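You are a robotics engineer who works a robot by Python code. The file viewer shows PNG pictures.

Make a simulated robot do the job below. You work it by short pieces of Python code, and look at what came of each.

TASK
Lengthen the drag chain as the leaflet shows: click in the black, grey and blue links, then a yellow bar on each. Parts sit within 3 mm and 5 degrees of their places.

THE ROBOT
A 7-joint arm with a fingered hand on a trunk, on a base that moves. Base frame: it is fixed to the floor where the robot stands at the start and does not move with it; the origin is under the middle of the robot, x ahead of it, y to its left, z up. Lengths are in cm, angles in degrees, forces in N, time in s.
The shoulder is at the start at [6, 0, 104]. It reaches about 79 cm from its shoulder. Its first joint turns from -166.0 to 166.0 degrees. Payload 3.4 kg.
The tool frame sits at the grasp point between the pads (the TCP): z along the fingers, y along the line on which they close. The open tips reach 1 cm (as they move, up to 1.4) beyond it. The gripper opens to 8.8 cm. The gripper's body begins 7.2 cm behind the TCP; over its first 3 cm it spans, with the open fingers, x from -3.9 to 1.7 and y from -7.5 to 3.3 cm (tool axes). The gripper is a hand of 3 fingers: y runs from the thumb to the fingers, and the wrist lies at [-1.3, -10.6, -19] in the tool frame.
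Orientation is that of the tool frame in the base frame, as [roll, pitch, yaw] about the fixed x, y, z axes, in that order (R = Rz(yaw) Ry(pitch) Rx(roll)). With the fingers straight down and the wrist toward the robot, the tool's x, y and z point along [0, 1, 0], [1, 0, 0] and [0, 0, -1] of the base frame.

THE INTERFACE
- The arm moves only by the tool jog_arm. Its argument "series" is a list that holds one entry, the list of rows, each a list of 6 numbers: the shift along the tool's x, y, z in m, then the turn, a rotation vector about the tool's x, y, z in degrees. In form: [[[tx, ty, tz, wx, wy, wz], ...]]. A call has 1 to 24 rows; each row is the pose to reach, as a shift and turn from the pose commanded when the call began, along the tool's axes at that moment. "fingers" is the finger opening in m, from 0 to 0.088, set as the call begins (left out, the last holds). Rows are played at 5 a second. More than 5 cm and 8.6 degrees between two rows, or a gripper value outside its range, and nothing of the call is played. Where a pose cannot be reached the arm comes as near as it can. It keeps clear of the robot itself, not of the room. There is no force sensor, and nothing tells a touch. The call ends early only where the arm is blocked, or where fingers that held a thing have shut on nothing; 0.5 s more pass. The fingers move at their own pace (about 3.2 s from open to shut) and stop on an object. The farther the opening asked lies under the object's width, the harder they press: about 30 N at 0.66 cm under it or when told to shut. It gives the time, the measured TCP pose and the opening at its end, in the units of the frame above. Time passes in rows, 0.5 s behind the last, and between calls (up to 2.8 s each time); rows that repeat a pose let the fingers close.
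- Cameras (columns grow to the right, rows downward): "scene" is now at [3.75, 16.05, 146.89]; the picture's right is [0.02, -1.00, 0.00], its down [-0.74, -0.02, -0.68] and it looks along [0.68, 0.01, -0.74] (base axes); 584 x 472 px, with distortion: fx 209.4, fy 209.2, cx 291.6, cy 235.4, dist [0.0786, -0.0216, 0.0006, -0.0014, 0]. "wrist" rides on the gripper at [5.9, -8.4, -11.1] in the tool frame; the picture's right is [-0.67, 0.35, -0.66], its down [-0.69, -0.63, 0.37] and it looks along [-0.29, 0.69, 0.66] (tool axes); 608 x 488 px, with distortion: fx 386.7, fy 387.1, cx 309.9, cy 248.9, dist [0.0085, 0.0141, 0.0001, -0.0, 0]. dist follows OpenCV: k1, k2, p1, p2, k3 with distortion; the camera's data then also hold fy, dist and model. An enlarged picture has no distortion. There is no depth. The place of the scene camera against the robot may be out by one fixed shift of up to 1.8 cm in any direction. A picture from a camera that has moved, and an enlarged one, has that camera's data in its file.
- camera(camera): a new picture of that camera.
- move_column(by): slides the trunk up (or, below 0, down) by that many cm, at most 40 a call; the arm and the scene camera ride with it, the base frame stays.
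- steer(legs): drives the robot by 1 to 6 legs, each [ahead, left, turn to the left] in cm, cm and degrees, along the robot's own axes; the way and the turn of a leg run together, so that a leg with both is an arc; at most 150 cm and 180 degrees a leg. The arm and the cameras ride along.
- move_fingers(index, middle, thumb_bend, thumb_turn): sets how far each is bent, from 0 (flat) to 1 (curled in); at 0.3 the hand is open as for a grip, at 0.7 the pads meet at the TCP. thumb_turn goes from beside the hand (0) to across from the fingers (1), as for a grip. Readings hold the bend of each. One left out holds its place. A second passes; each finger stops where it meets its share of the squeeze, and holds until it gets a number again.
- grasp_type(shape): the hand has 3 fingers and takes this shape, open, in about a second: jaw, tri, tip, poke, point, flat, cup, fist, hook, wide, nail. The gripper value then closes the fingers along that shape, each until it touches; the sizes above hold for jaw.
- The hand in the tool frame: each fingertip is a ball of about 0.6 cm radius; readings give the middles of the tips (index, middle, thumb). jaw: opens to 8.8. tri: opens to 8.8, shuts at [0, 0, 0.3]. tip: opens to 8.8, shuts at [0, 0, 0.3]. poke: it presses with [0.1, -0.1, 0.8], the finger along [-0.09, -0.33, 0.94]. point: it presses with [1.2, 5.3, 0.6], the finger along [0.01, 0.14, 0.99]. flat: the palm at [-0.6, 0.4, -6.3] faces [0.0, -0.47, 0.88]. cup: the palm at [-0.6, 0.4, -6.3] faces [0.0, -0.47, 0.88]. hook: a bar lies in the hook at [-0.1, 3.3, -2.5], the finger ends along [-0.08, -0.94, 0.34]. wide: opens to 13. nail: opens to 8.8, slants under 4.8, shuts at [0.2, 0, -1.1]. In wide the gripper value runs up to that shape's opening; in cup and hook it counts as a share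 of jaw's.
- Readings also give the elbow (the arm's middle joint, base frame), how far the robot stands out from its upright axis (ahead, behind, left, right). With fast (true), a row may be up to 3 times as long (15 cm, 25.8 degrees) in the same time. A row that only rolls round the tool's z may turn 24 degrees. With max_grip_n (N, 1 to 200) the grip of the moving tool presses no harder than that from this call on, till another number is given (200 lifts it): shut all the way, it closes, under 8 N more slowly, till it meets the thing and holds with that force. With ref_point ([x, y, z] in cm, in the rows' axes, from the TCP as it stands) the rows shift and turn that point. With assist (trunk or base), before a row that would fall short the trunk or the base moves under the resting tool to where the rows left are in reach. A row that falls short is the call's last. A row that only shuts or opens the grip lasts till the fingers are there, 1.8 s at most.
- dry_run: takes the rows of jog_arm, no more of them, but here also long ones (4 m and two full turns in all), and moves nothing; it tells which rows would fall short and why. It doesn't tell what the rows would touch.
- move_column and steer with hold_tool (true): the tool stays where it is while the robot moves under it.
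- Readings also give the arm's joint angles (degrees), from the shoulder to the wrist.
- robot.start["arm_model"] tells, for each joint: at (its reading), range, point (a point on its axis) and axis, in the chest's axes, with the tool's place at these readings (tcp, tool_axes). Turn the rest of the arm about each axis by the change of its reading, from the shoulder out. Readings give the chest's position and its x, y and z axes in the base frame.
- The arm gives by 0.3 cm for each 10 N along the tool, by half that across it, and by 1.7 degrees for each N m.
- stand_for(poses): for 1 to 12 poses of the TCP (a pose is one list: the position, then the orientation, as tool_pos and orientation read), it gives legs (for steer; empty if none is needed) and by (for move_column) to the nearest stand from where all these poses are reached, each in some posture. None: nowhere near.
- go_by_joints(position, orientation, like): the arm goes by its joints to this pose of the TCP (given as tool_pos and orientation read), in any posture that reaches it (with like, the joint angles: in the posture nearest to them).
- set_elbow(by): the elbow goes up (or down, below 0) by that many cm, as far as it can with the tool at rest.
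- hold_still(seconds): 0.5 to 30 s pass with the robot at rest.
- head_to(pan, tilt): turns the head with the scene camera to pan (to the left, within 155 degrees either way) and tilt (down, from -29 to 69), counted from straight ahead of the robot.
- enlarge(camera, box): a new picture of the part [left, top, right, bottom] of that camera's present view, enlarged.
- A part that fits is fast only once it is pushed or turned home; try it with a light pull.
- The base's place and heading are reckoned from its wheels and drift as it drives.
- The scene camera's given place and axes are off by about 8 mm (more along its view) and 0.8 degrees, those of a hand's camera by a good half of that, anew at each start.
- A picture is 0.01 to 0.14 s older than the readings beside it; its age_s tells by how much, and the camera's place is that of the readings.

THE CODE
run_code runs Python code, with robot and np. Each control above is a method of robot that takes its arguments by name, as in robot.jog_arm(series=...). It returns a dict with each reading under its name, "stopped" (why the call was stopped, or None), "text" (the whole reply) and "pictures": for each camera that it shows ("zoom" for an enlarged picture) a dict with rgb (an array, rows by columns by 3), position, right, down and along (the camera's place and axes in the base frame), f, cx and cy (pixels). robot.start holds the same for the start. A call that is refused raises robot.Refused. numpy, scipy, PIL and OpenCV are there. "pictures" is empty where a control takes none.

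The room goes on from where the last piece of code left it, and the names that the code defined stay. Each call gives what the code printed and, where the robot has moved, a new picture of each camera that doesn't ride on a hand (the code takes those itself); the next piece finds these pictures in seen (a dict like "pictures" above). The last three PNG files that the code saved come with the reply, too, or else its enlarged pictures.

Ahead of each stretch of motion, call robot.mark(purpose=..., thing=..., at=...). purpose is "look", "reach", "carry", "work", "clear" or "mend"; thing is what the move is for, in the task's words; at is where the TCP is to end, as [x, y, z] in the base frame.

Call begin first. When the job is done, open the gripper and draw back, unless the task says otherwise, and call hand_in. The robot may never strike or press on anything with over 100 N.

Request:
begin()

```text
The code runs in /workdir/runs/start0.
time: 0.0
tool_pos: [30.4, -24.9, 119.86]
orientation: [-180.0, 0.1, 90.0]
finger_gap: 8.74
shape: jaw
bend: [0.3, 0.3, 0.3, 0.97]
fingertips: [[0.48, 4.88, 0.16], [-0.92, 5.03, 0.29], [-0.02, -5.06, 0.07]]
joint angles: [18.0, -11.1, -36.7, 89.0, 23.7, 78.4, -55.9]
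elbow: [3.28, -1.39, 130.16]
trunk travel left (down, up): [-51.3, 7.7]
robot x, y, heading: [-0.2, 0.23, -0.1]
stands out: [36.8, 24.5, 23.7, 31.0]
chest position: [-0.07, 0.07, 104.03]
chest axes: [[1.0, 0.0, 0.0008], [0.0, 1.0, -0.0002], [-0.0008, 0.0002, 1.0]]
head pan, tilt: [1.3, 47.4]
at 0 s; pictures: scene
```

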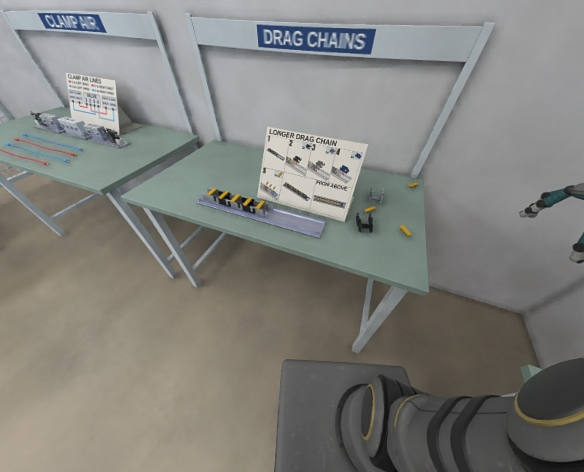

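```python
from PIL import Image
import os
print(os.getcwd())
print({k:(v if k not in('pictures','arm_model') else '..') for k,v in robot.start.items()})
print(robot.start['arm_model'])
r=robot.enlarge(camera='scene',box=[250,120,375,225])
r2=robot.enlarge(camera='scene',box=[340,165,440,250])
r3=robot.enlarge(camera='scene',box=[190,160,330,260])
print(r['text'])
print({k:(v if k!='rgb' else v.shape) for k,v in r['pictures']['zoom'].items()})
```

```text
/workdir/runs/start0
{'stopped': None, 'text': 'time: 0.0\ntool_pos: [30.4, -24.9, 119.86]\norientation: [-180.0, 0.1, 90.0]\nfinger_gap: 8.74\nshape: jaw\nbend: [0.3, 0.3, 0.3, 0.97]\nfingertips: [[0.48, 4.88, 0.16], [-0.92, 5.03, 0.29], [-0.02, -5.06, 0.07]]\njoint angles: [18.0, -11.1, -36.7, 89.0, 23.7, 78.4, -55.9]\nelbow: [3.28, -1.39, 130.16]\ntrunk travel left (down, up): [-51.3, 7.7]\nrobot x, y, heading: [-0.2, 0.23, -0.1]\nstands out: [36.8, 24.5, 23.7, 31.0]\nchest position: [-0.07, 0.07, 104.03]\nchest axes: [[1.0, 0.0, 0.0008], [0.0, 1.0, -0.0002], [-0.0008, 0.0002, 1.0]]\nhead pan, tilt: [1.3, 47.4]', 'time': 0.0, 'tool_pos': [30.4, -24.9, 119.86], 'orientation': [-180.0, 0.1, 90.0], 'finger_gap': 8.74, 'shape': 'jaw', 'bend': [0.3, 0.3, 0.3, 0.97], 'fingertips': [[0.48, 4.88, 0.16], [-0.92, 5.03, 0.29], [-0.02, -5.06, 0.07]], 'joint angles': [18.0, -11.1, -36.7, 89.0, 23.7, 78.4, -55.9], 'elbow': [3.28, -1.39, 130.16], 'trunk travel left (down, up)': [-51.3, 7.7], 'robot x, y, heading': [-0.2, 0.23, -0.1], 'stands out': [36.8, 24.5, 23.7, 31.0], 'chest position': [-0.07, 0.07, 104.03], 'chest axes': [[1.0, 0.0, 0.0008], [0.0, 1.0, -0.0002], [-0.0008, 0.0002, 1.0]], 'head pan, tilt': [1.3, 47.4], 'pictures': '..', 'arm_model': '..'}
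{'at': [18.03, -11.09, -36.72, 89.05, 23.67, 78.42, -55.86], 'range': [[-164.0, 164.0], [-84.0, 118.0], [-147.0, 147.0], [2.0, 147.0], [-164.0, 164.0], [-115.0, 115.0], [-172.0, 172.0]], 'point': [[6.07, -0.02, -15.32], [6.08, -0.02, 0.03], [4.66, 0.44, 7.7], [3.27, -1.26, 26.11], [8.17, -9.07, 31.15], [20.0, -26.2, 34.74], [24.21, -26.2, 29.15]], 'axis': [[-0.0008, 0.0002, -1.0], [0.3095, 0.9509, 0.0], [-0.1821, 0.0593, 0.9815], [0.8062, 0.5805, 0.1145], [0.5599, -0.811, 0.1698], [0.6615, 0.5609, 0.4978], [0.6011, 0.0002, -0.7992]], 'slides': [False, False, False, False, False, False, False], 'tcp': [30.57, -24.93, 15.75], 'tool_axes': [[0.0001, 1.0, 0.0004], [1.0, -0.0001, -0.0009], [-0.0009, 0.0004, -1.0]]}
4.62 times; it has an f, cx and cy of its own
{'position': array([  3.75,  16.05, 146.89]), 'right': array([ 2.200e-02, -9.998e-01,  2.000e-04]), 'down': array([-0.7352, -0.0164, -0.6776]), 'along': array([ 0.6775,  0.0148, -0.7354]), 'f': 966.7, 'cx': 196.8, 'cy': 522.3, 'age_s': 0.028, 'rgb': (475, 584, 3)}
at 0 s; pictures: 002_zoom.png, 003_zoom.png, 004_zoom.png
```

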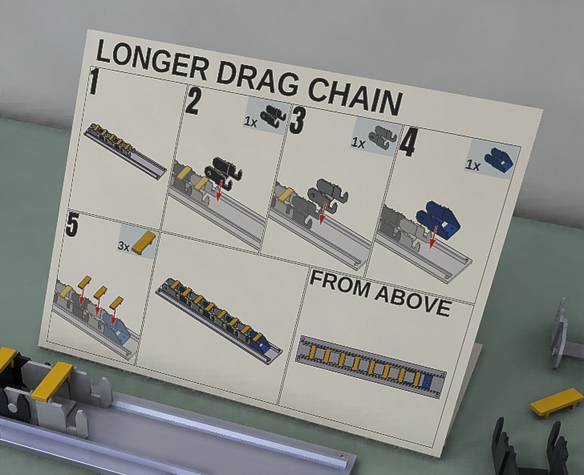

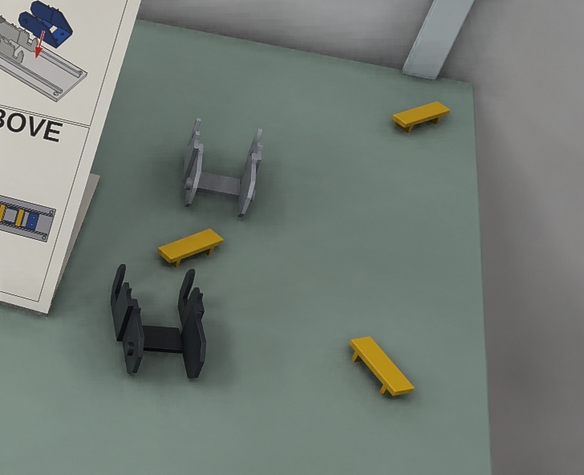

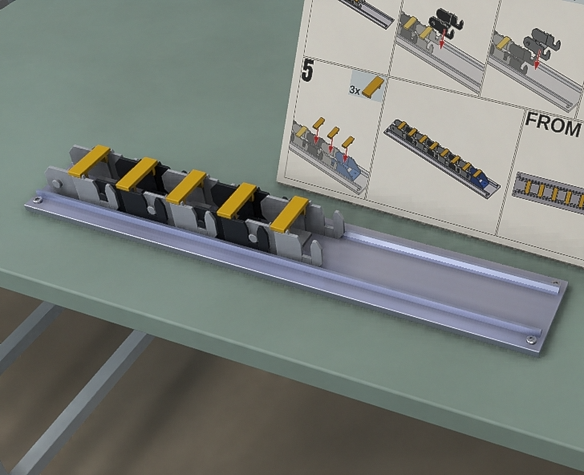

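```python
r=robot.enlarge(camera='scene',box=[110,130,290,270])
r2=robot.enlarge(camera='scene',box=[280,138,370,200])
r3=robot.enlarge(camera='scene',box=[225,180,285,230])
```

```text
at 0 s; pictures: 005_zoom.png, 006_zoom.png, 007_zoom.png
```

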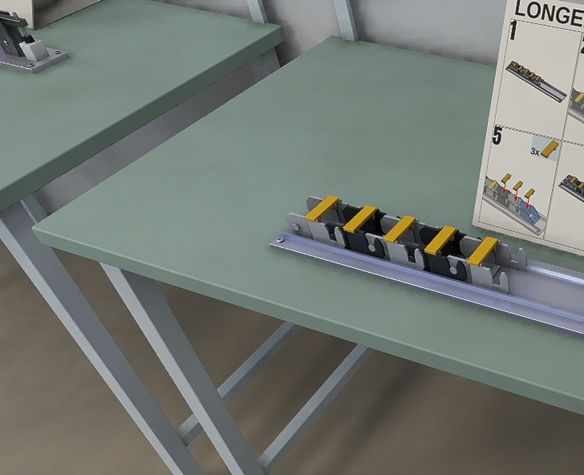

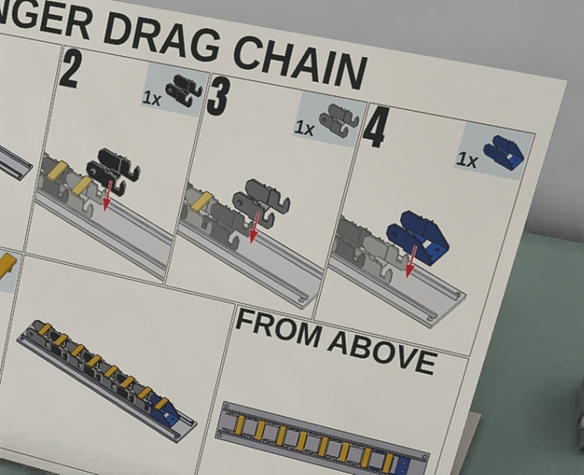

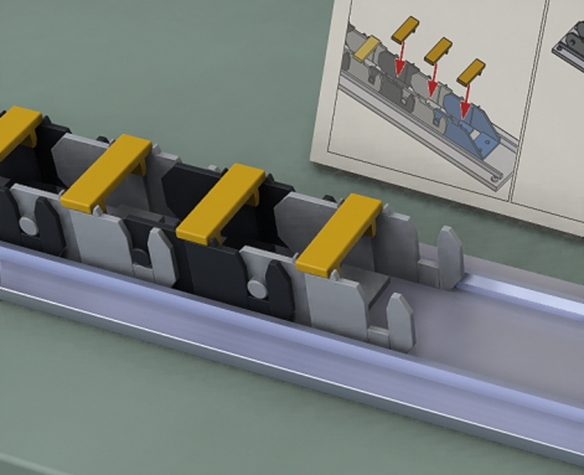

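```python
r=robot.camera(camera='wrist')
Image.fromarray(r['pictures']['wrist']['rgb']).save('w.png')
r=robot.camera(camera='scene')
Image.fromarray(r['pictures']['scene']['rgb']).resize((1168,944),Image.LANCZOS).save('s.png')
print({k:(v if k!='rgb' else v.shape) for k,v in r['pictures']['scene'].items()})
```

```text
{'position': array([  3.75,  16.05, 146.89]), 'right': array([ 2.200e-02, -9.998e-01,  2.000e-04]), 'down': array([-0.7352, -0.0164, -0.6776]), 'along': array([ 0.6775,  0.0148, -0.7354]), 'f': 209.4, 'cx': 291.6, 'cy': 235.4, 'fy': 209.2, 'dist': array([ 0.0786, -0.0216,  0.0006, -0.0014,  0.    ]), 'model': 'radial', 'age_s': 0.028, 'rgb': (472, 584, 3)}
at 0 s; pictures: w.png, s.png
```

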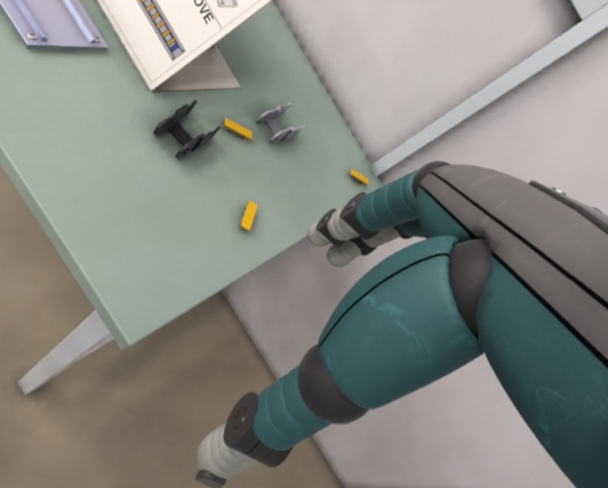

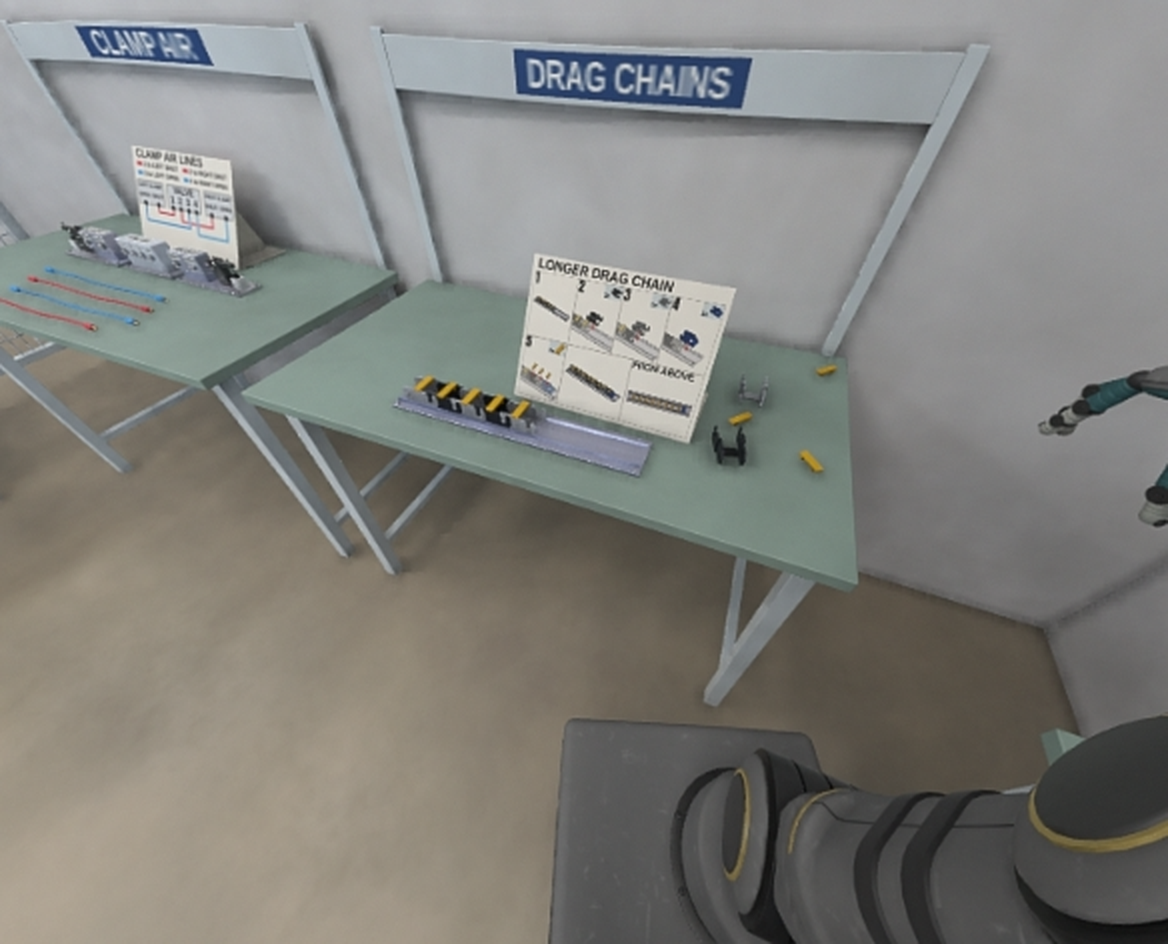

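```python
import cv2
from scipy.spatial.transform import Rotation as Rot
np.set_printoptions(precision=2,suppress=True,linewidth=150)
def Kd(p):
    K=np.array([[p['f'],0,p['cx']],[0,p.get('fy',p['f']),p['cy']],[0,0,1.]])
    d=np.array(p.get('dist',np.zeros(5)),float)
    return K,d
def Rc(p):
    M=np.array([p['right'],p['down'],p['along']],float).T
    U,_,Vt=np.linalg.svd(M); return U@Vt
def ray(p,u,v):
    K,d=Kd(p)
    x=cv2.undistortPointsIter(np.array([[[u,v]]],float),K,d,None,None,(3,100,1e-9))[0,0]
    r=Rc(p)@np.array([x[0],x[1],1.]); return np.array(p['position'],float),r/np.linalg.norm(r)
def onz(p,u,v,z):
    o,r=ray(p,u,v); return o+r*(z-o[2])/r[2]
def proj(p,X):
    K,d=Kd(p); X=np.atleast_2d(np.array(X,float))
    Xc=(X-np.array(p['position']))@Rc(p)
    return cv2.projectPoints(Xc,np.zeros(3),np.zeros(3),K,d)[0][:,0]
def tri(obs):
    A=np.zeros((3,3));b=np.zeros(3);rs=[]
    for p,u,v in obs:
        o,r=ray(p,u,v);M=np.eye(3)-np.outer(r,r);A+=M;b+=M@o;rs.append((o,M))
    X=np.linalg.solve(A,b)
    return X,[round(float(np.linalg.norm(M@(X-o))),2) for o,M in rs]
def cam(c): return robot.camera(camera=c)['pictures'][c]
def zoom(c,box): return robot.enlarge(camera=c,box=[int(round(b)) for b in box])['pictures']['zoom']
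def save(p,name,s=1):
    im=Image.fromarray(p['rgb'] if isinstance(p,dict) else p)
    if s!=1: im=im.resize((int(im.width*s),int(im.height*s)),Image.LANCZOS)
    im.save(name)
S0=cam('scene');W0=cam('wrist')
print({k:(v if k!='rgb' else v.shape) for k,v in W0.items()})
Zp=zoom('scene',[340,165,440,250])
print(tri([(S0,428.5,291.5),(W0,128,345)]))
print(tri([(Zp,381,365),(W0,249,215)]))
print(tri([(Zp,191,245),(W0,238,128)]))
print(tri([(Zp,421,113),(W0,359,176)]))
Zw=zoom('wrist',[130,70,320,220])
Zw2=zoom('wrist',[90,0,310,130])
```

```text
{'position': array([ 21.95, -18.95, 130.81]), 'right': array([ 0.35, -0.67,  0.66]), 'down': array([-0.63, -0.69, -0.36]), 'along': array([ 0.69, -0.29, -0.66]), 'f': 386.7, 'cx': 309.9, 'cy': 248.9, 'fy': 387.1, 'dist': array([ 0.01,  0.01,  0.  , -0.  ,  0.  ]), 'model': 'radial', 'age_s': 0.019, 'rgb': (488, 608, 3)}
(array([ 37.13, -25.01,  86.87]), [0.41, 0.41])
(array([ 61.2 , -25.91,  88.94]), [0.38, 0.38])
(array([ 73.41, -15.78,  88.92]), [0.22, 0.22])
(array([ 88.74, -37.9 ,  90.81]), [0.36, 0.36])
at 0 s; pictures: 012_zoom.png, 013_zoom.png, 014_zoom.png
```

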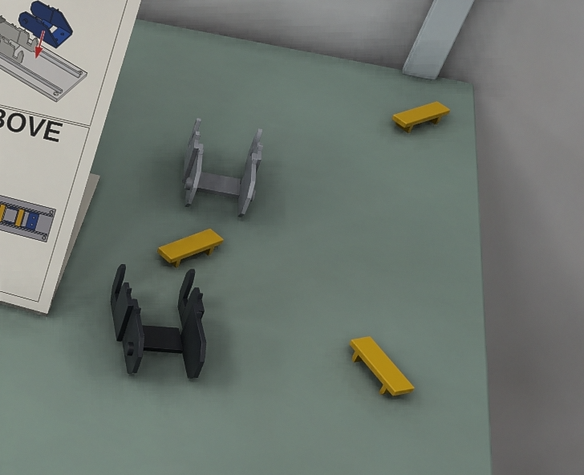

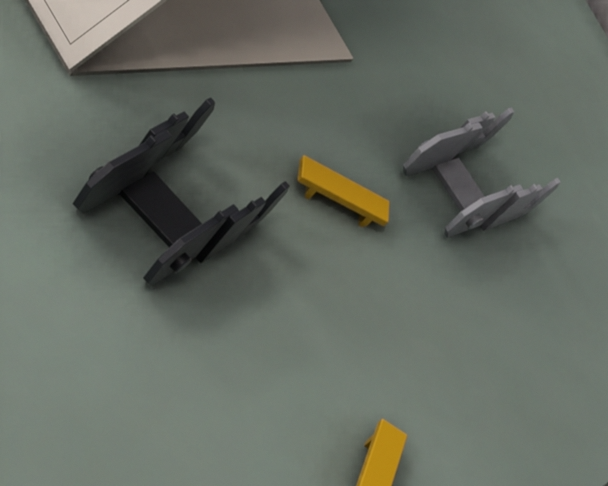

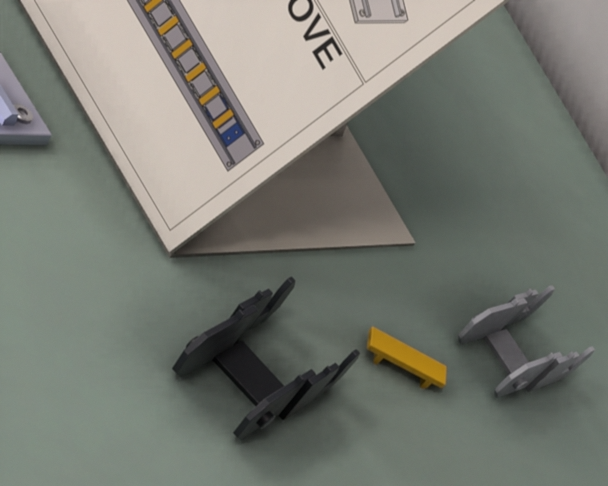

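```python
for n,(u,v) in dict(fr=(428.5,291.5),fl=(121.5,196),bl=(213,140),br=(423,178.5),leafL=(257,196),leafR=(345,221),railFL=(196,202),railFR=(320,237),railBR=(326,221),black=(364,226),grey=(376,197)).items():
    print(n,onz(S0,u,v,87.3))
Z=zoom('scene',[490,330,584,410])
Z=zoom('wrist',[150,0,400,200])
Z=zoom('scene',[0,60,200,200])
```

```text
fr [ 36.47 -24.77  87.3 ]
fl [80.87 93.36 87.3 ]
bl [140.74  69.37  87.3 ]
br [ 98.68 -47.35  87.3 ]
leafL [83.24 33.89 87.3 ]
leafR [67.2  -4.54 87.3 ]
railFL [77.92 60.15 87.3 ]
railFR [58.05  6.33 87.3 ]
railBR [67.04  3.24 87.3 ]
black [ 64.42 -11.63  87.3 ]
grey [ 83.49 -20.96  87.3 ]
at 0 s; pictures: 015_zoom.png, 016_zoom.png, 017_zoom.png
```

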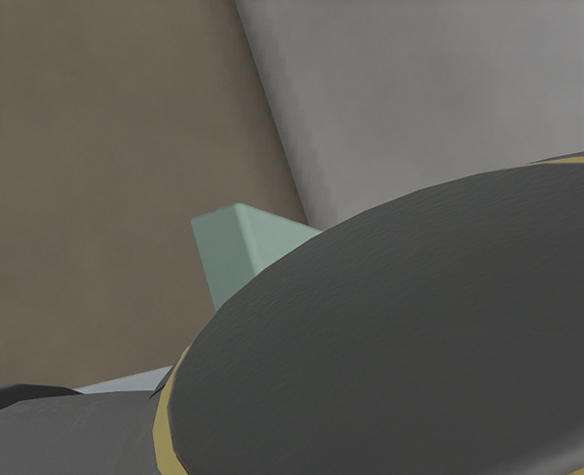

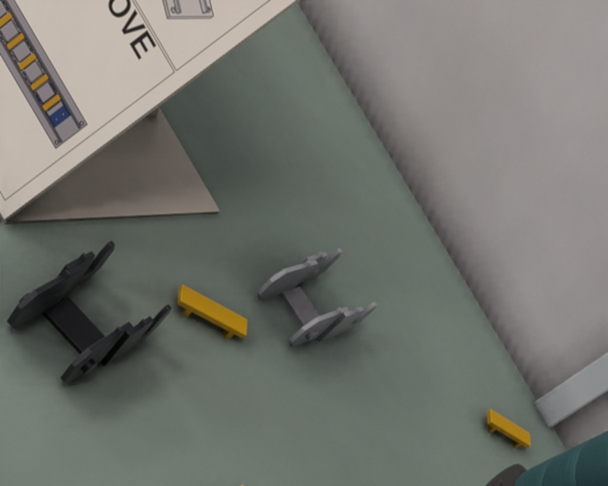

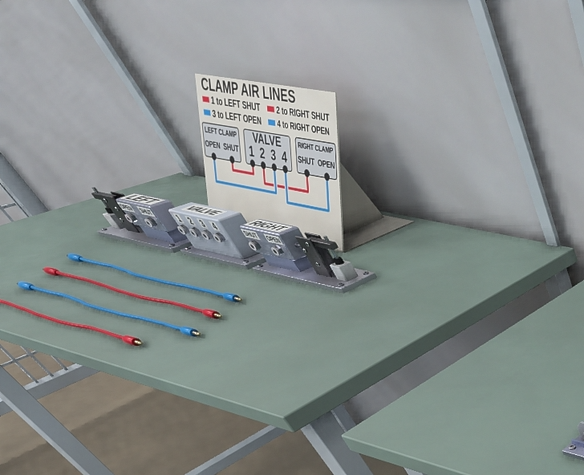

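```python
th=np.radians(-20.6); nn=np.array([np.cos(th),np.sin(th),0]); tt=np.array([-np.sin(th),np.cos(th),0])
def nt(X): return np.array([X@nn,X@tt,X[2]])
for n,(u,v,z) in dict(other=(528,364,87.3),wallcorner=(522,314,0),legR=(356,351,0),legL=(197,286,0),legRtop=(400,289,83),baseFL=(284,360,25),baseFR=(404,368,25),baseFL2=(284,360,35),baseFR2=(404,368,35),leafTR=(368.5,144,115),leafTL=(267.5,127,115)).items():
    X=onz(S0,u,v,z);print(n,X,nt(X))
for n,(u,v) in dict(b1=(191,245),b2=(381,365),b3=(421,113)).items():
    X=onz(Zp,u,v,88.6);print(n,X,nt(X))
for n,pts in dict(b1=[(158,249),(211,229),(223,238),(170,260)],b2=[(350,341),(370,336),(414,387),(392,393)],b3=[(392,116),(438,101),(450,109),(404,125)]).items():
    X=np.array([onz(Zp,u,v,88.6) for u,v in pts]);d=np.roll(X,-1,0)-X
    print(n,np.linalg.norm(d,axis=1),np.degrees(np.arctan2(d[:,1],d[:,0])))
for n,pts in dict(k=[(122,265),(191,270)],g=[(198,119),(260,130)]).items():
    X=np.array([onz(Zp,u,v,90.6) for u,v in pts]);d=X[1]-X[0]
    print(n,X,np.linalg.norm(d),np.degrees(np.arctan2(d[1],d[0])))
def ori(ydeg): return [180,0,ydeg+90]
P=[[64.4,-11.6,90]+ori(80),[83.5,-21,90]+ori(65),[70,25,90]+ori(-20.6),[65,10,90]+ori(-20.6)]
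print(robot.stand_for(poses=P))
print(robot.stand_for(poses=P+[[92,-40,88.5]+ori(30)]))
print(robot.stand_for(poses=[[92,-40,88.5]+ori(30)]))
```

```text
other [ 18.45 -39.82  87.3 ] [ 31.28 -30.78  87.3 ]
wallcorner [  70.13 -139.1     0.  ] [ 114.59 -105.53    0.  ]
legR [ 42.28 -23.22   0.  ] [47.74 -6.86  0.  ]
legL [84.64 90.37  0.  ] [ 47.44 114.37   0.  ]
legRtop [ 39.36 -18.98  83.  ] [43.52 -3.92 83.  ]
baseFL [30.7  20.39 25.  ] [21.56 29.89 25.  ]
baseFR [ 29.38 -38.29  25.  ] [ 40.97 -25.51  25.  ]
baseFL2 [28.49 20.04 35.  ] [19.62 28.78 35.  ]
baseFR2 [ 27.27 -33.84  35.  ] [ 37.43 -22.08  35.  ]
leafTR [ 75.39  -8.18 115.  ] [ 73.45  18.87 115.  ]
leafTL [ 89.32  27.11 115.  ] [ 74.07  56.8  115.  ]
b1 [ 73.45 -15.85  88.6 ] [74.33 11.   88.6 ]
b2 [ 61.   -25.98  88.6 ] [66.24 -2.86 88.6 ]
b3 [ 91.43 -39.65  88.6 ] [99.54 -4.95 88.6 ]
b1 [5.2  1.25 5.32 1.4 ] [ -61.74 -148.15  119.94   26.84]
b2 [1.65 5.05 1.78 5.08] [ -71.2  -164.65  109.34   14.  ]
b3 [5.34 1.34 5.41 1.43] [ -63.64 -154.16  117.31   23.09]
k [[ 68.72  -9.27  90.6 ]
 [ 68.28 -14.12  90.6 ]] 4.867753094963072 -95.11670016808593
g [[ 87.14 -19.02  90.6 ]
 [ 85.69 -23.72  90.6 ]] 4.91597274569537 -107.14148175624841
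{'stopped': None, 'text': 'legs: None\nby: None', 'legs': None, 'by': None, 'pictures': {}}
{'stopped': None, 'text': 'legs: None\nby: None', 'legs': None, 'by': None, 'pictures': {}}
{'stopped': None, 'text': 'legs: [[45.0, -60.0, 0.0]]\nby: 0.0', 'legs': [[45.0, -60.0, 0.0]], 'by': 0.0, 'pictures': {}}
at 0 s; pictures: scene
```

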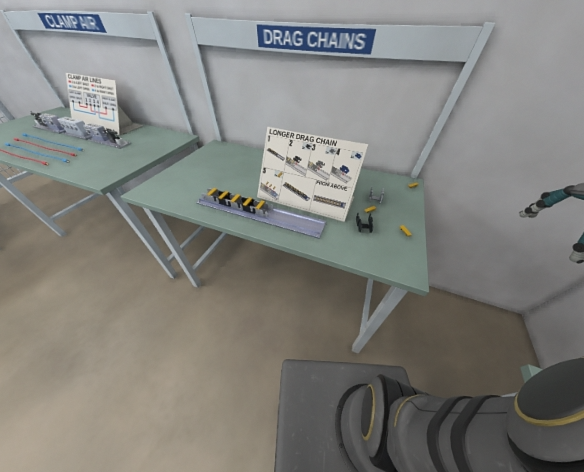

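```python
for p in P+[[61,-26,88.5]+ori(15),[73.4,-15.8,88.5]+ori(28),[83.5,-21,90]+ori(-17),[83.5,-21,90]+ori(-107)]:
    print(p,robot.stand_for(poses=[p])['text'].replace('\n',' '))
Zc0=zoom('scene',[190,170,287,249]); Zr0=zoom('scene',[250,170,347,249]); Zh0=zoom('scene',[487,180,584,270])
robot.mark(purpose='look',thing='blue link',at=[30.4,-24.9,119.9])
r=robot.head_to(pan=-65,tilt=40)
print(r['text'])
S1=cam('scene');save(S1,'s.png',2)
```

```text
[64.4, -11.6, 90, 180, 0, 170] legs: [[15.0, -7.5, 0.0]] by: 0.0
[83.5, -21, 90, 180, 0, 155] legs: [[45.0, -60.0, 0.0]] by: 0.0
[70, 25, 90, 180, 0, 69.4] legs: [[15.0, 7.5, 0.0]] by: 0.0
[65, 10, 90, 180, 0, 69.4] legs: [[7.5, 0.0, 0.0]] by: 0.0
[61, -26, 88.5, 180, 0, 105] legs: [[7.5, -7.5, 0.0]] by: 0.0
[73.4, -15.8, 88.5, 180, 0, 118] legs: [[15.0, -7.5, 0.0]] by: 0.0
[83.5, -21, 90, 180, 0, 73] legs: [[45.0, 7.5, 0.0]] by: -20.0
[83.5, -21, 90, 180, 0, -17] legs: [[45.0, 7.5, 0.0]] by: -20.0
time: 1.8
tool_pos: [30.41, -24.87, 119.85]
orientation: [179.9, 0.1, 90.0]
finger_gap: 8.77
shape: jaw
bend: [0.3, 0.3, 0.3, 0.97]
fingertips: [[0.48, 4.88, 0.16], [-0.92, 5.03, 0.29], [-0.02, -5.06, 0.07]]
joint angles: [18.0, -11.2, -36.7, 89.2, 23.6, 78.3, -55.8]
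elbow: [3.29, -1.12, 130.11]
trunk travel left (down, up): [-51.3, 7.7]
robot x, y, heading: [-0.2, 0.23, -0.1]
stands out: [36.8, 24.5, 23.7, 31.0]
chest position: [-0.07, 0.07, 104.03]
chest axes: [[1.0, 0.0, 0.0008], [0.0, 1.0, -0.0002], [-0.0008, 0.0002, 1.0]]
head pan, tilt: [-65.1, 40.1]
at 2 s; pictures: scene, s.png
```

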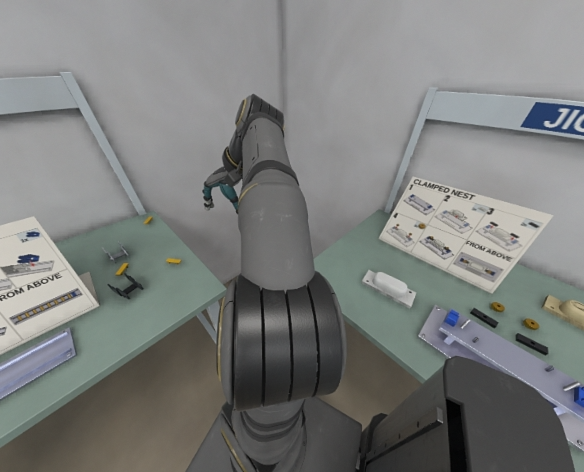

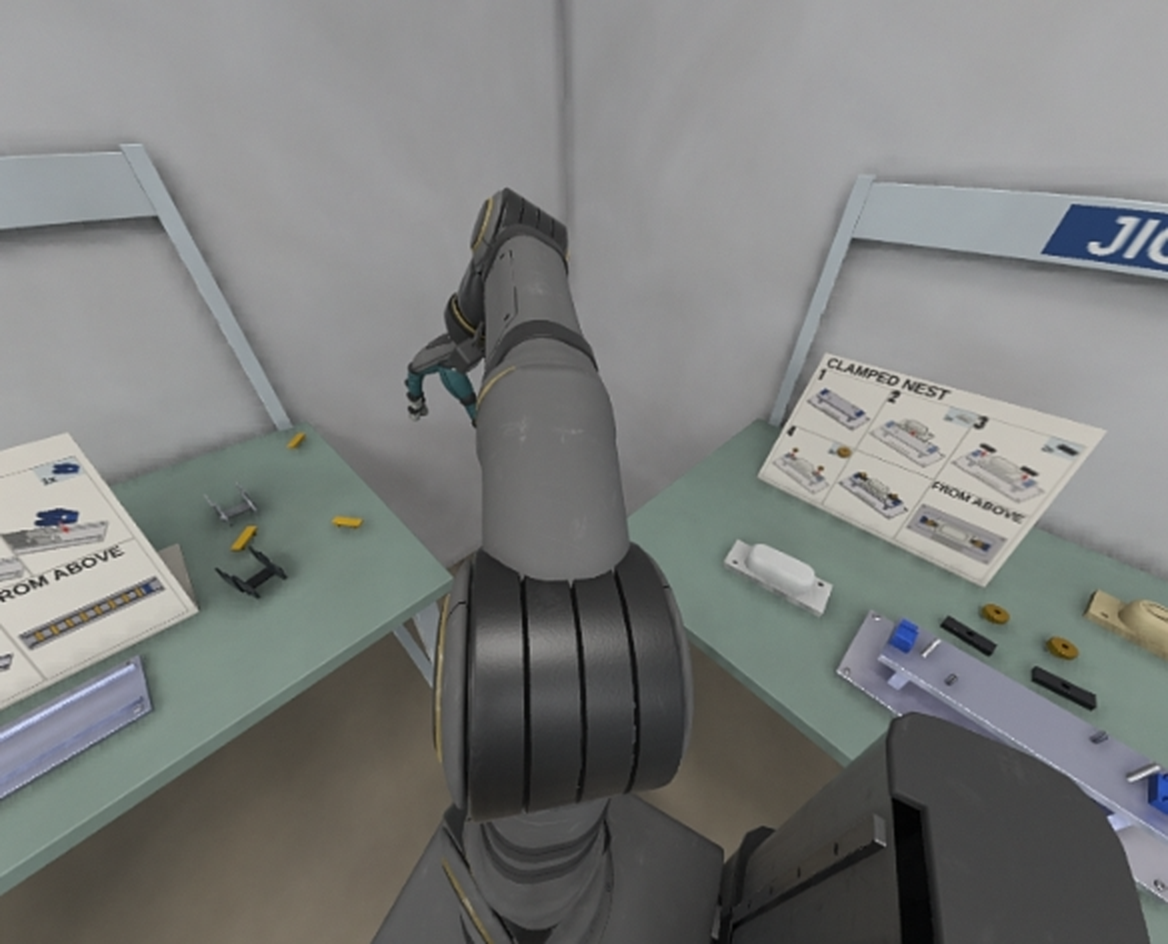

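```python
Zp1=zoom('scene',[95,205,192,305])
Zh1=zoom('scene',[180,140,277,219])
Z=zoom('scene',[400,280,584,472])
for n,(u,v,z) in dict(fr=(226,290,87.3),o1=(343,317,87.3),o2=(422,381,87.3),o3=(315,261,87.3),o4=(379,210,87.3),plateFR=(311,397,88.5),plateBR=(362,426,88.5),plateF=(221,408,88.5),plateF2=(187,471,88.5)).items():
    X=onz(S1,u,v,z);print(n,X,nt(X))
print(tri([(S0,404,368),(S1,311,397)]), S1['position'])
```

```text
fr [ 37.02 -23.8   87.3 ] [43.02 -9.25 87.3 ]
o1 [ -1.67 -30.97  87.3 ] [  9.33 -29.58  87.3 ]
o2 [-22.6  -23.31  87.3 ] [-12.95 -29.77  87.3 ]
o3 [ 13.96 -49.17  87.3 ] [ 30.36 -41.11  87.3 ]
o4 [ -3.69 -97.3   87.3 ] [ 30.78 -92.38  87.3 ]
plateFR [ 0.34 -8.49 88.5 ] [ 3.3  -7.83 88.5 ]
plateBR [-10.88  -8.63  88.5 ] [ -7.15 -11.9   88.5 ]
plateF [17.58  1.41 88.5 ] [15.96  7.5  88.5 ]
plateF2 [17.33 10.98 88.5 ] [12.36 16.37 88.5 ]
(array([  2.8 ,   6.18, 133.33]), [5.33, 5.33]) [ -1.62   6.15 148.2 ]
at 2 s; pictures: 036_zoom.png, 037_zoom.png, 038_zoom.png
```

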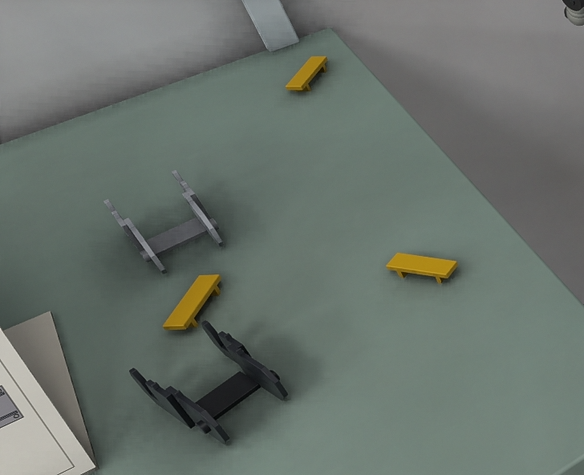

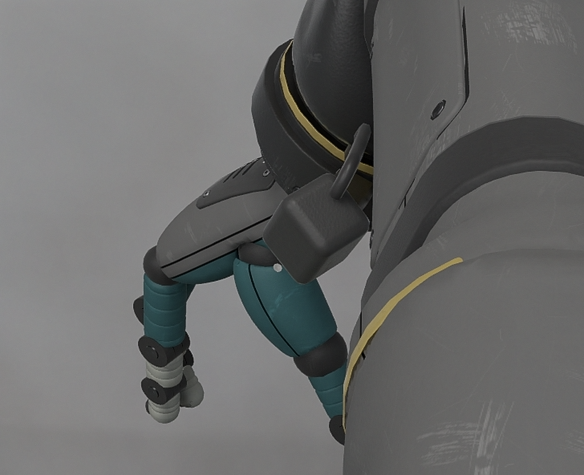

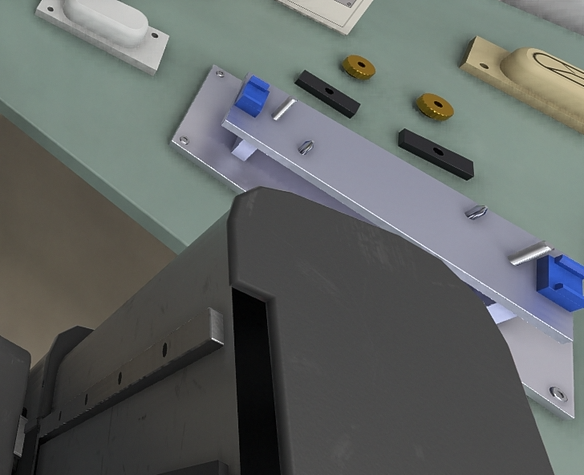

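```python
Zb1=zoom('scene',[180,370,400,472])
def gam(p,g=0.6): return (255*(p['rgb']/255.)**g).astype(np.uint8)
im=gam(Zb1).copy()
for z in [70,75,80,85,90,95,100]:
    u=proj(Zb1,[6.0,0.05,z])[0];cv2.circle(im,tuple(np.round(u).astype(int)),2,(255,0,0),-1)
save(im,'a.png',2)
im=gam(S0)[340:,260:460].copy();im=cv2.resize(im,None,fx=6,fy=6,interpolation=cv2.INTER_CUBIC)
for z in [70,75,80,85,90,95,100]:
    u=(proj(S0,[6.0,0.05,z])[0]-[260,340]+.5)*6;cv2.circle(im,tuple(np.round(u).astype(int)),3,(255,0,0),-1)
save(im,'b.png')
```

```text
at 2 s; pictures: a.png, b.png
```

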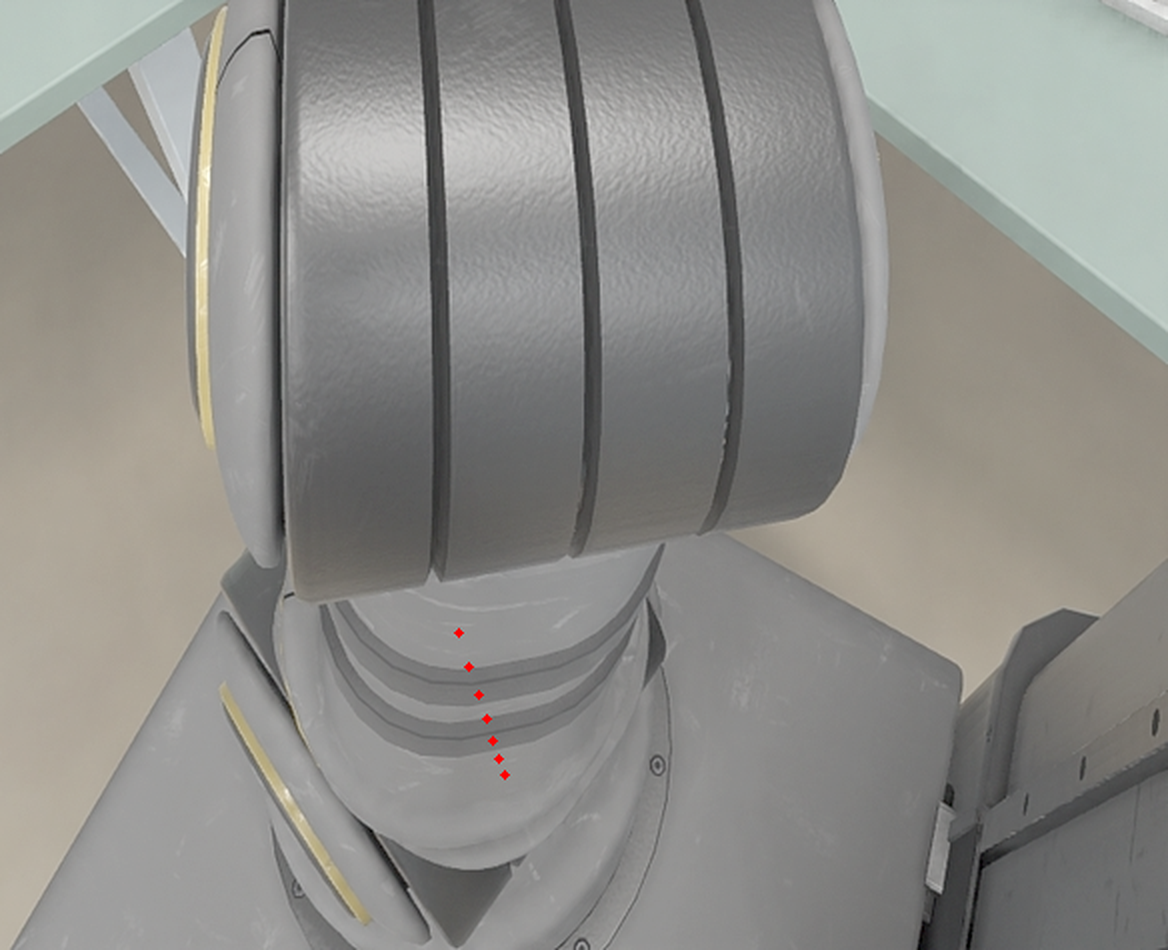

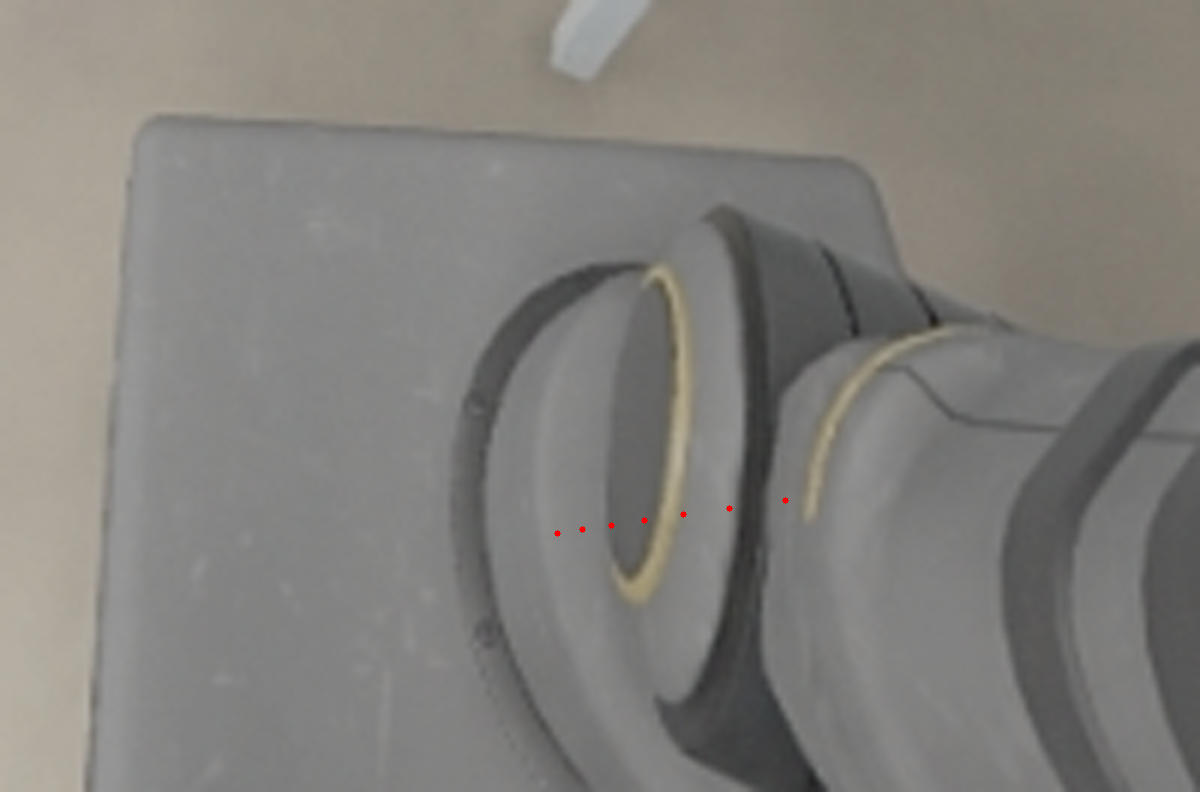

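```python
from scipy.optimize import least_squares
print(nt(onz(W0,128,345,87.3)),nt(onz(W0,1,146,87.3)),nt(onz(S1,1,437,87.3)))
AM=robot.start['arm_model']
Q0=np.array(AM['at']);AX=np.array(AM['axis']);AX/=np.linalg.norm(AX,axis=1)[:,None];PT=np.array(AM['point']);RNG=np.array(AM['range'])
def fk(q,full=False):
    R=np.eye(3);p=np.zeros(3);pts=[]
    for i in range(7):
        pts.append(R@PT[i]+p)
        Ri=Rot.from_rotvec(AX[i]*np.radians(q[i]-Q0[i])).as_matrix()
        p=p+R@(PT[i]-Ri@PT[i]);R=R@Ri
    X=R@np.array(AM['tcp'])+p;Rt=R@np.array(AM['tool_axes']).T
    return (X,Rt,np.array(pts)) if full else (X,Rt)
def ik(X,Rt,q0,w=0.002):
    def f(q):
        x,r=fk(q);return np.r_[x-X,20*Rot.from_matrix(r@Rt.T).as_rotvec(),w*(q-q0)]
    s=least_squares(f,np.clip(q0,RNG[:,0]+.1,RNG[:,1]-.1),bounds=(RNG[:,0],RNG[:,1]))
    return s.x,np.linalg.norm(s.fun[:6])
def Rz(a): return Rot.from_euler('z',a,degrees=True).as_matrix()
def Ry(a): return Rot.from_euler('y',a,degrees=True).as_matrix()
def Rx(a): return Rot.from_euler('x',a,degrees=True).as_matrix()
RD=np.array([[0,1,0],[1,0,0],[0,0,-1.]]).T
def Rtool(ydeg,lean=0,tilt=0): return Rz(ydeg)@RD@Ry(lean)@Rx(tilt)
st=np.array([23,19,104.])
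for name,X,yd in [('black',[64.4,11.8,89.5],105.6),('grey',[85.5,9.8,89.5],93.6),('p1',[57,47,90],0),('p3',[57,35,90],0)]:
    for lean in [0,-10,-20,-30]:
        q,e=ik(np.array(X)-st,Rtool(yd,lean),Q0);x,r,pts=fk(q,True)
        print(name,lean,q.round(0),round(e,2),'wrist',pts[5]+st,round(np.linalg.norm(pts[5]-pts[1]),1))
q=Q0.copy()
for a in [2,10,20,30]:
    q[3]=a;pts=fk(q,True)[2];print(a,np.linalg.norm(pts[5]-pts[1]))
```

```text
[ 43.73 -10.09  87.3 ] [43.31 14.1  87.3 ] [43.9  41.62 87.3 ]
black 0 [  19.   31.   -6.   97.   31.   80. -143.] 0.0 wrist [ 68.46   1.95 108.49] 43.1
black -10 [  21.   26.   -7.  104.   37.   75. -154.] 0.0 wrist [ 65.27   1.06 108.42] 40.6
black -20 [  22.   23.   -8.  111.   44.   71. -167.] 0.0 wrist [ 62.13   0.18 107.77] 38.2
black -30 [  59.   23.   29.  117.   39.   61. -172.] 0.01 wrist [ 59.16  -0.65 106.58] 36.0
grey 0 [  18.   78.  -10.   14.   44.   97. -111.] 2.91 wrist [ 83.32   0.44 108.67] 57.5
grey -10 [  19.   78.   -8.   14.   46.   94. -117.] 0.8 wrist [ 83.    -0.54 108.41] 57.5
grey -20 [  20.   63.   -2.   43.   44.   79. -132.] 0.0 wrist [ 80.86  -1.09 107.77] 55.7
grey -30 [  23.   54.    2.   61.   49.   68. -147.] 0.0 wrist [ 77.78  -1.29 106.57] 52.8
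p1 0 [-55.  10.   2. 126. -58.  37. 103.] 0.01 wrist [ 46.43  45.73 108.99] 32.3
p1 -10 [-63.  15.  -4. 119. -53.  47.  95.] 0.01 wrist [ 46.43  49.05 108.92] 35.1
p1 -20 [-72.  21. -10. 112. -48.  55.  87.] 0.0 wrist [ 46.42  52.3  108.28] 37.8
p1 -30 [-80.  29. -18. 105. -43.  62.  79.] 0.0 wrist [ 46.42  55.39 107.08] 40.5
p3 0 [ 42. -41.  76. 147.  54.  19.  -7.] 0.0 wrist [ 46.41  33.73 108.98] 23.3
p3 -10 [-28.  -3.  18. 142. -62.  36.  93.] 0.01 wrist [ 46.43  37.05 108.92] 25.5
p3 -20 [-39.   3.  12. 137. -62.  48.  91.] 0.01 wrist [ 46.42  40.3  108.28] 27.8
p3 -30 [-49.  10.   6. 131. -61.  57.  88.] 0.0 wrist [ 46.42  43.39 107.08] 30.1
2 57.20462267613918
10 57.475749554263615
20 57.423830121559114
30 56.93819237633589
at 2 s; pictures: none, as the robot has not moved
```

```python
goal=23.7*nn+17*tt; d=goal[:2]-np.array([-0.2,0.23]); a=-20.5
leg=(Rz(0.1-a/2)[:2,:2]@d)/np.sinc(np.radians(a/2)/np.pi)
print(leg)
tcp_end=goal+Rz(-20.6)@np.array([30.6,-25.1,119.9])
robot.mark(purpose='reach',thing='black link',at=[round(float(v),1) for v in tcp_end])
r=robot.steer(legs=[[float(leg[0]),float(leg[1]),a]])
print(r['text'])
robot.mark(purpose='look',thing='drag chain and links',at=r['tool_pos'])
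r=robot.head_to(pan=-10,tilt=52)
print(r['text']);last=r
S2=cam('scene');W2=cam('wrist');save(S2,'s.png',2);save(W2,'w.png')
```

```text
[26.73 12.39]
time: 3.9
tool_pos: [48.07, -27.13, 119.81]
orientation: [179.8, 0.0, 69.2]
finger_gap: 8.77
shape: jaw
bend: [0.3, 0.3, 0.3, 0.97]
fingertips: [[0.48, 4.88, 0.16], [-0.92, 5.03, 0.29], [-0.02, -5.06, 0.07]]
joint angles: [18.0, -11.2, -36.7, 89.1, 23.6, 78.3, -55.8]
elbow: [30.92, 4.85, 130.24]
trunk travel left (down, up): [-51.3, 7.7]
robot x, y, heading: [28.58, 6.9, -20.8]
stands out: [36.7, 27.4, 25.1, 31.0]
chest position: [28.46, 7.06, 104.0]
chest axes: [[0.9347, -0.3555, 0.0012], [0.3555, 0.9347, 0.0], [-0.0011, 0.0004, 1.0]]
head pan, tilt: [-65.1, 40.1]
time: 5.5
tool_pos: [48.12, -27.11, 119.8]
orientation: [179.8, 0.0, 69.2]
finger_gap: 8.77
shape: jaw
bend: [0.3, 0.3, 0.3, 0.97]
fingertips: [[0.48, 4.88, 0.16], [-0.92, 5.03, 0.29], [-0.02, -5.06, 0.07]]
joint angles: [18.0, -11.2, -36.7, 89.2, 23.6, 78.3, -55.8]
elbow: [30.92, 4.85, 130.24]
trunk travel left (down, up): [-51.3, 7.7]
robot x, y, heading: [28.56, 6.9, -20.8]
stands out: [36.8, 27.3, 25.1, 31.0]
chest position: [28.48, 7.06, 103.99]
chest axes: [[0.9348, -0.3551, 0.0008], [0.3551, 0.9348, -0.0002], [-0.0006, 0.0005, 1.0]]
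head pan, tilt: [-10.0, 52.0]
at 6 s; pictures: scene, s.png, w.png
```

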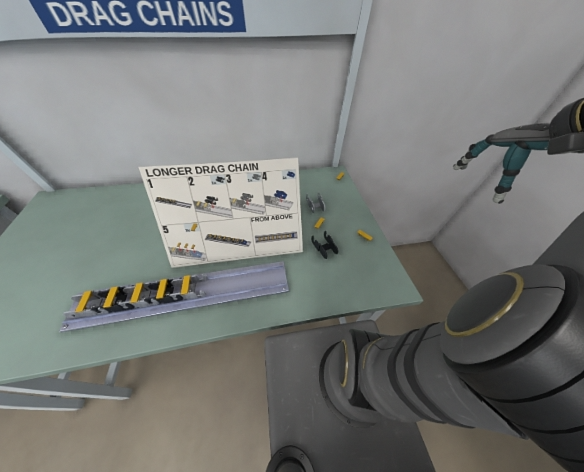

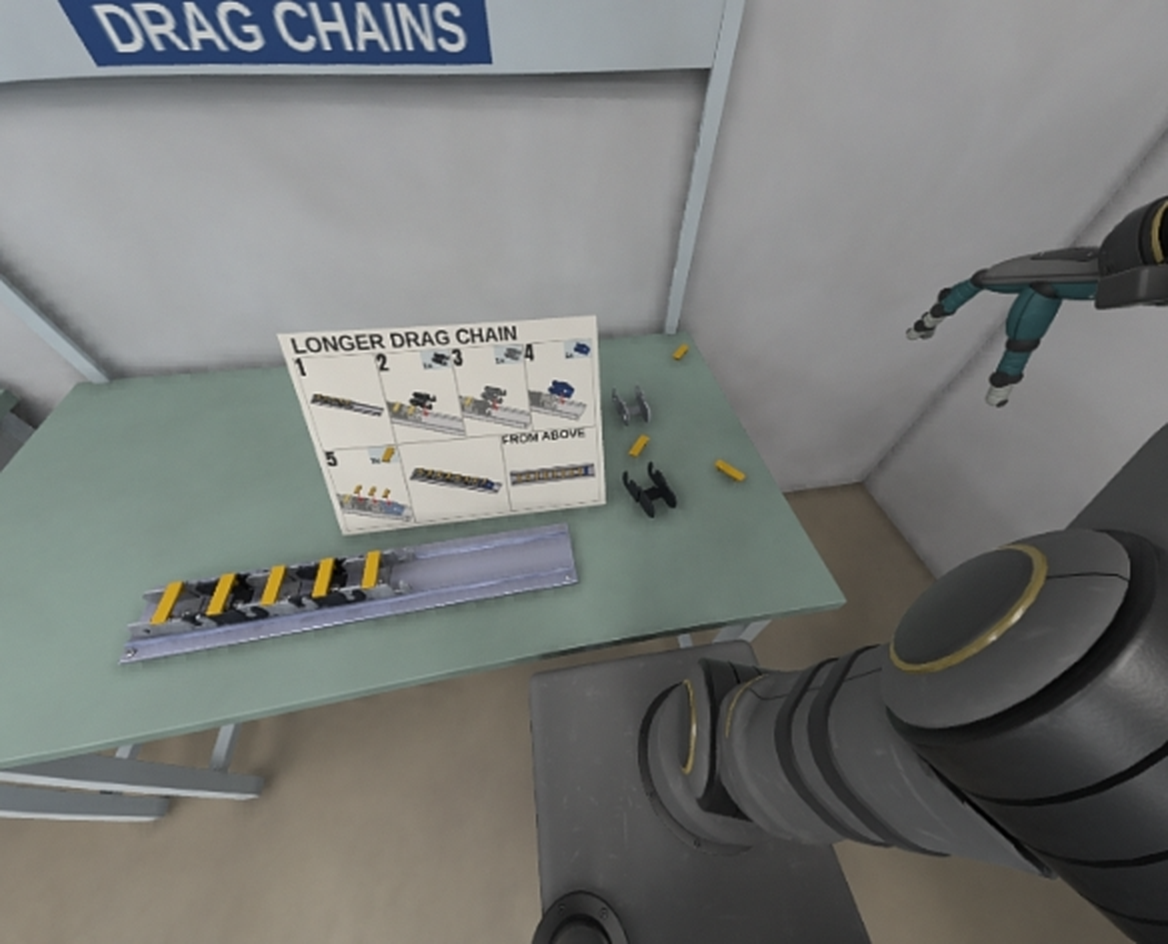

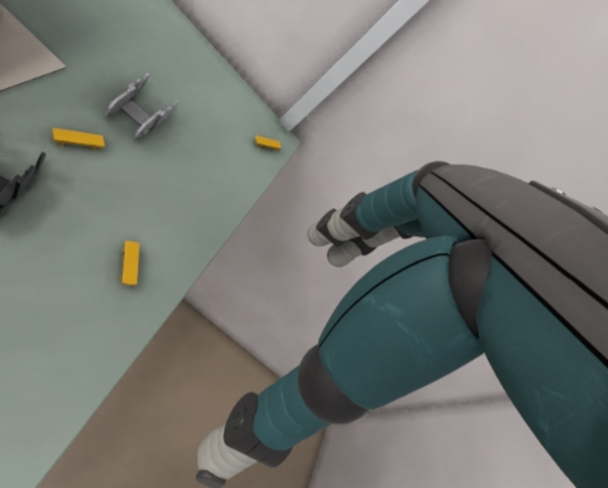

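```python
def z6(c,u,v,k=6):
    w,h=(584,472) if c=='scene' else (608,488)
    bw,bh=w/k,h/k
    l=min(max(u-bw/2,0),w-bw);t=min(max(v-bh/2,0),h-bh)
    return zoom(c,[l,t,l+bw,t+bh])
Zc2=z6('scene',180,288);save(Zc2,'a.png',2)
Zl=z6('scene',255,205);save(Zl,'b.png',2)
Zl2=z6('scene',200,232);save(Zl2,'c.png',2)
```

```text
at 6 s; pictures: a.png, b.png, c.png
```

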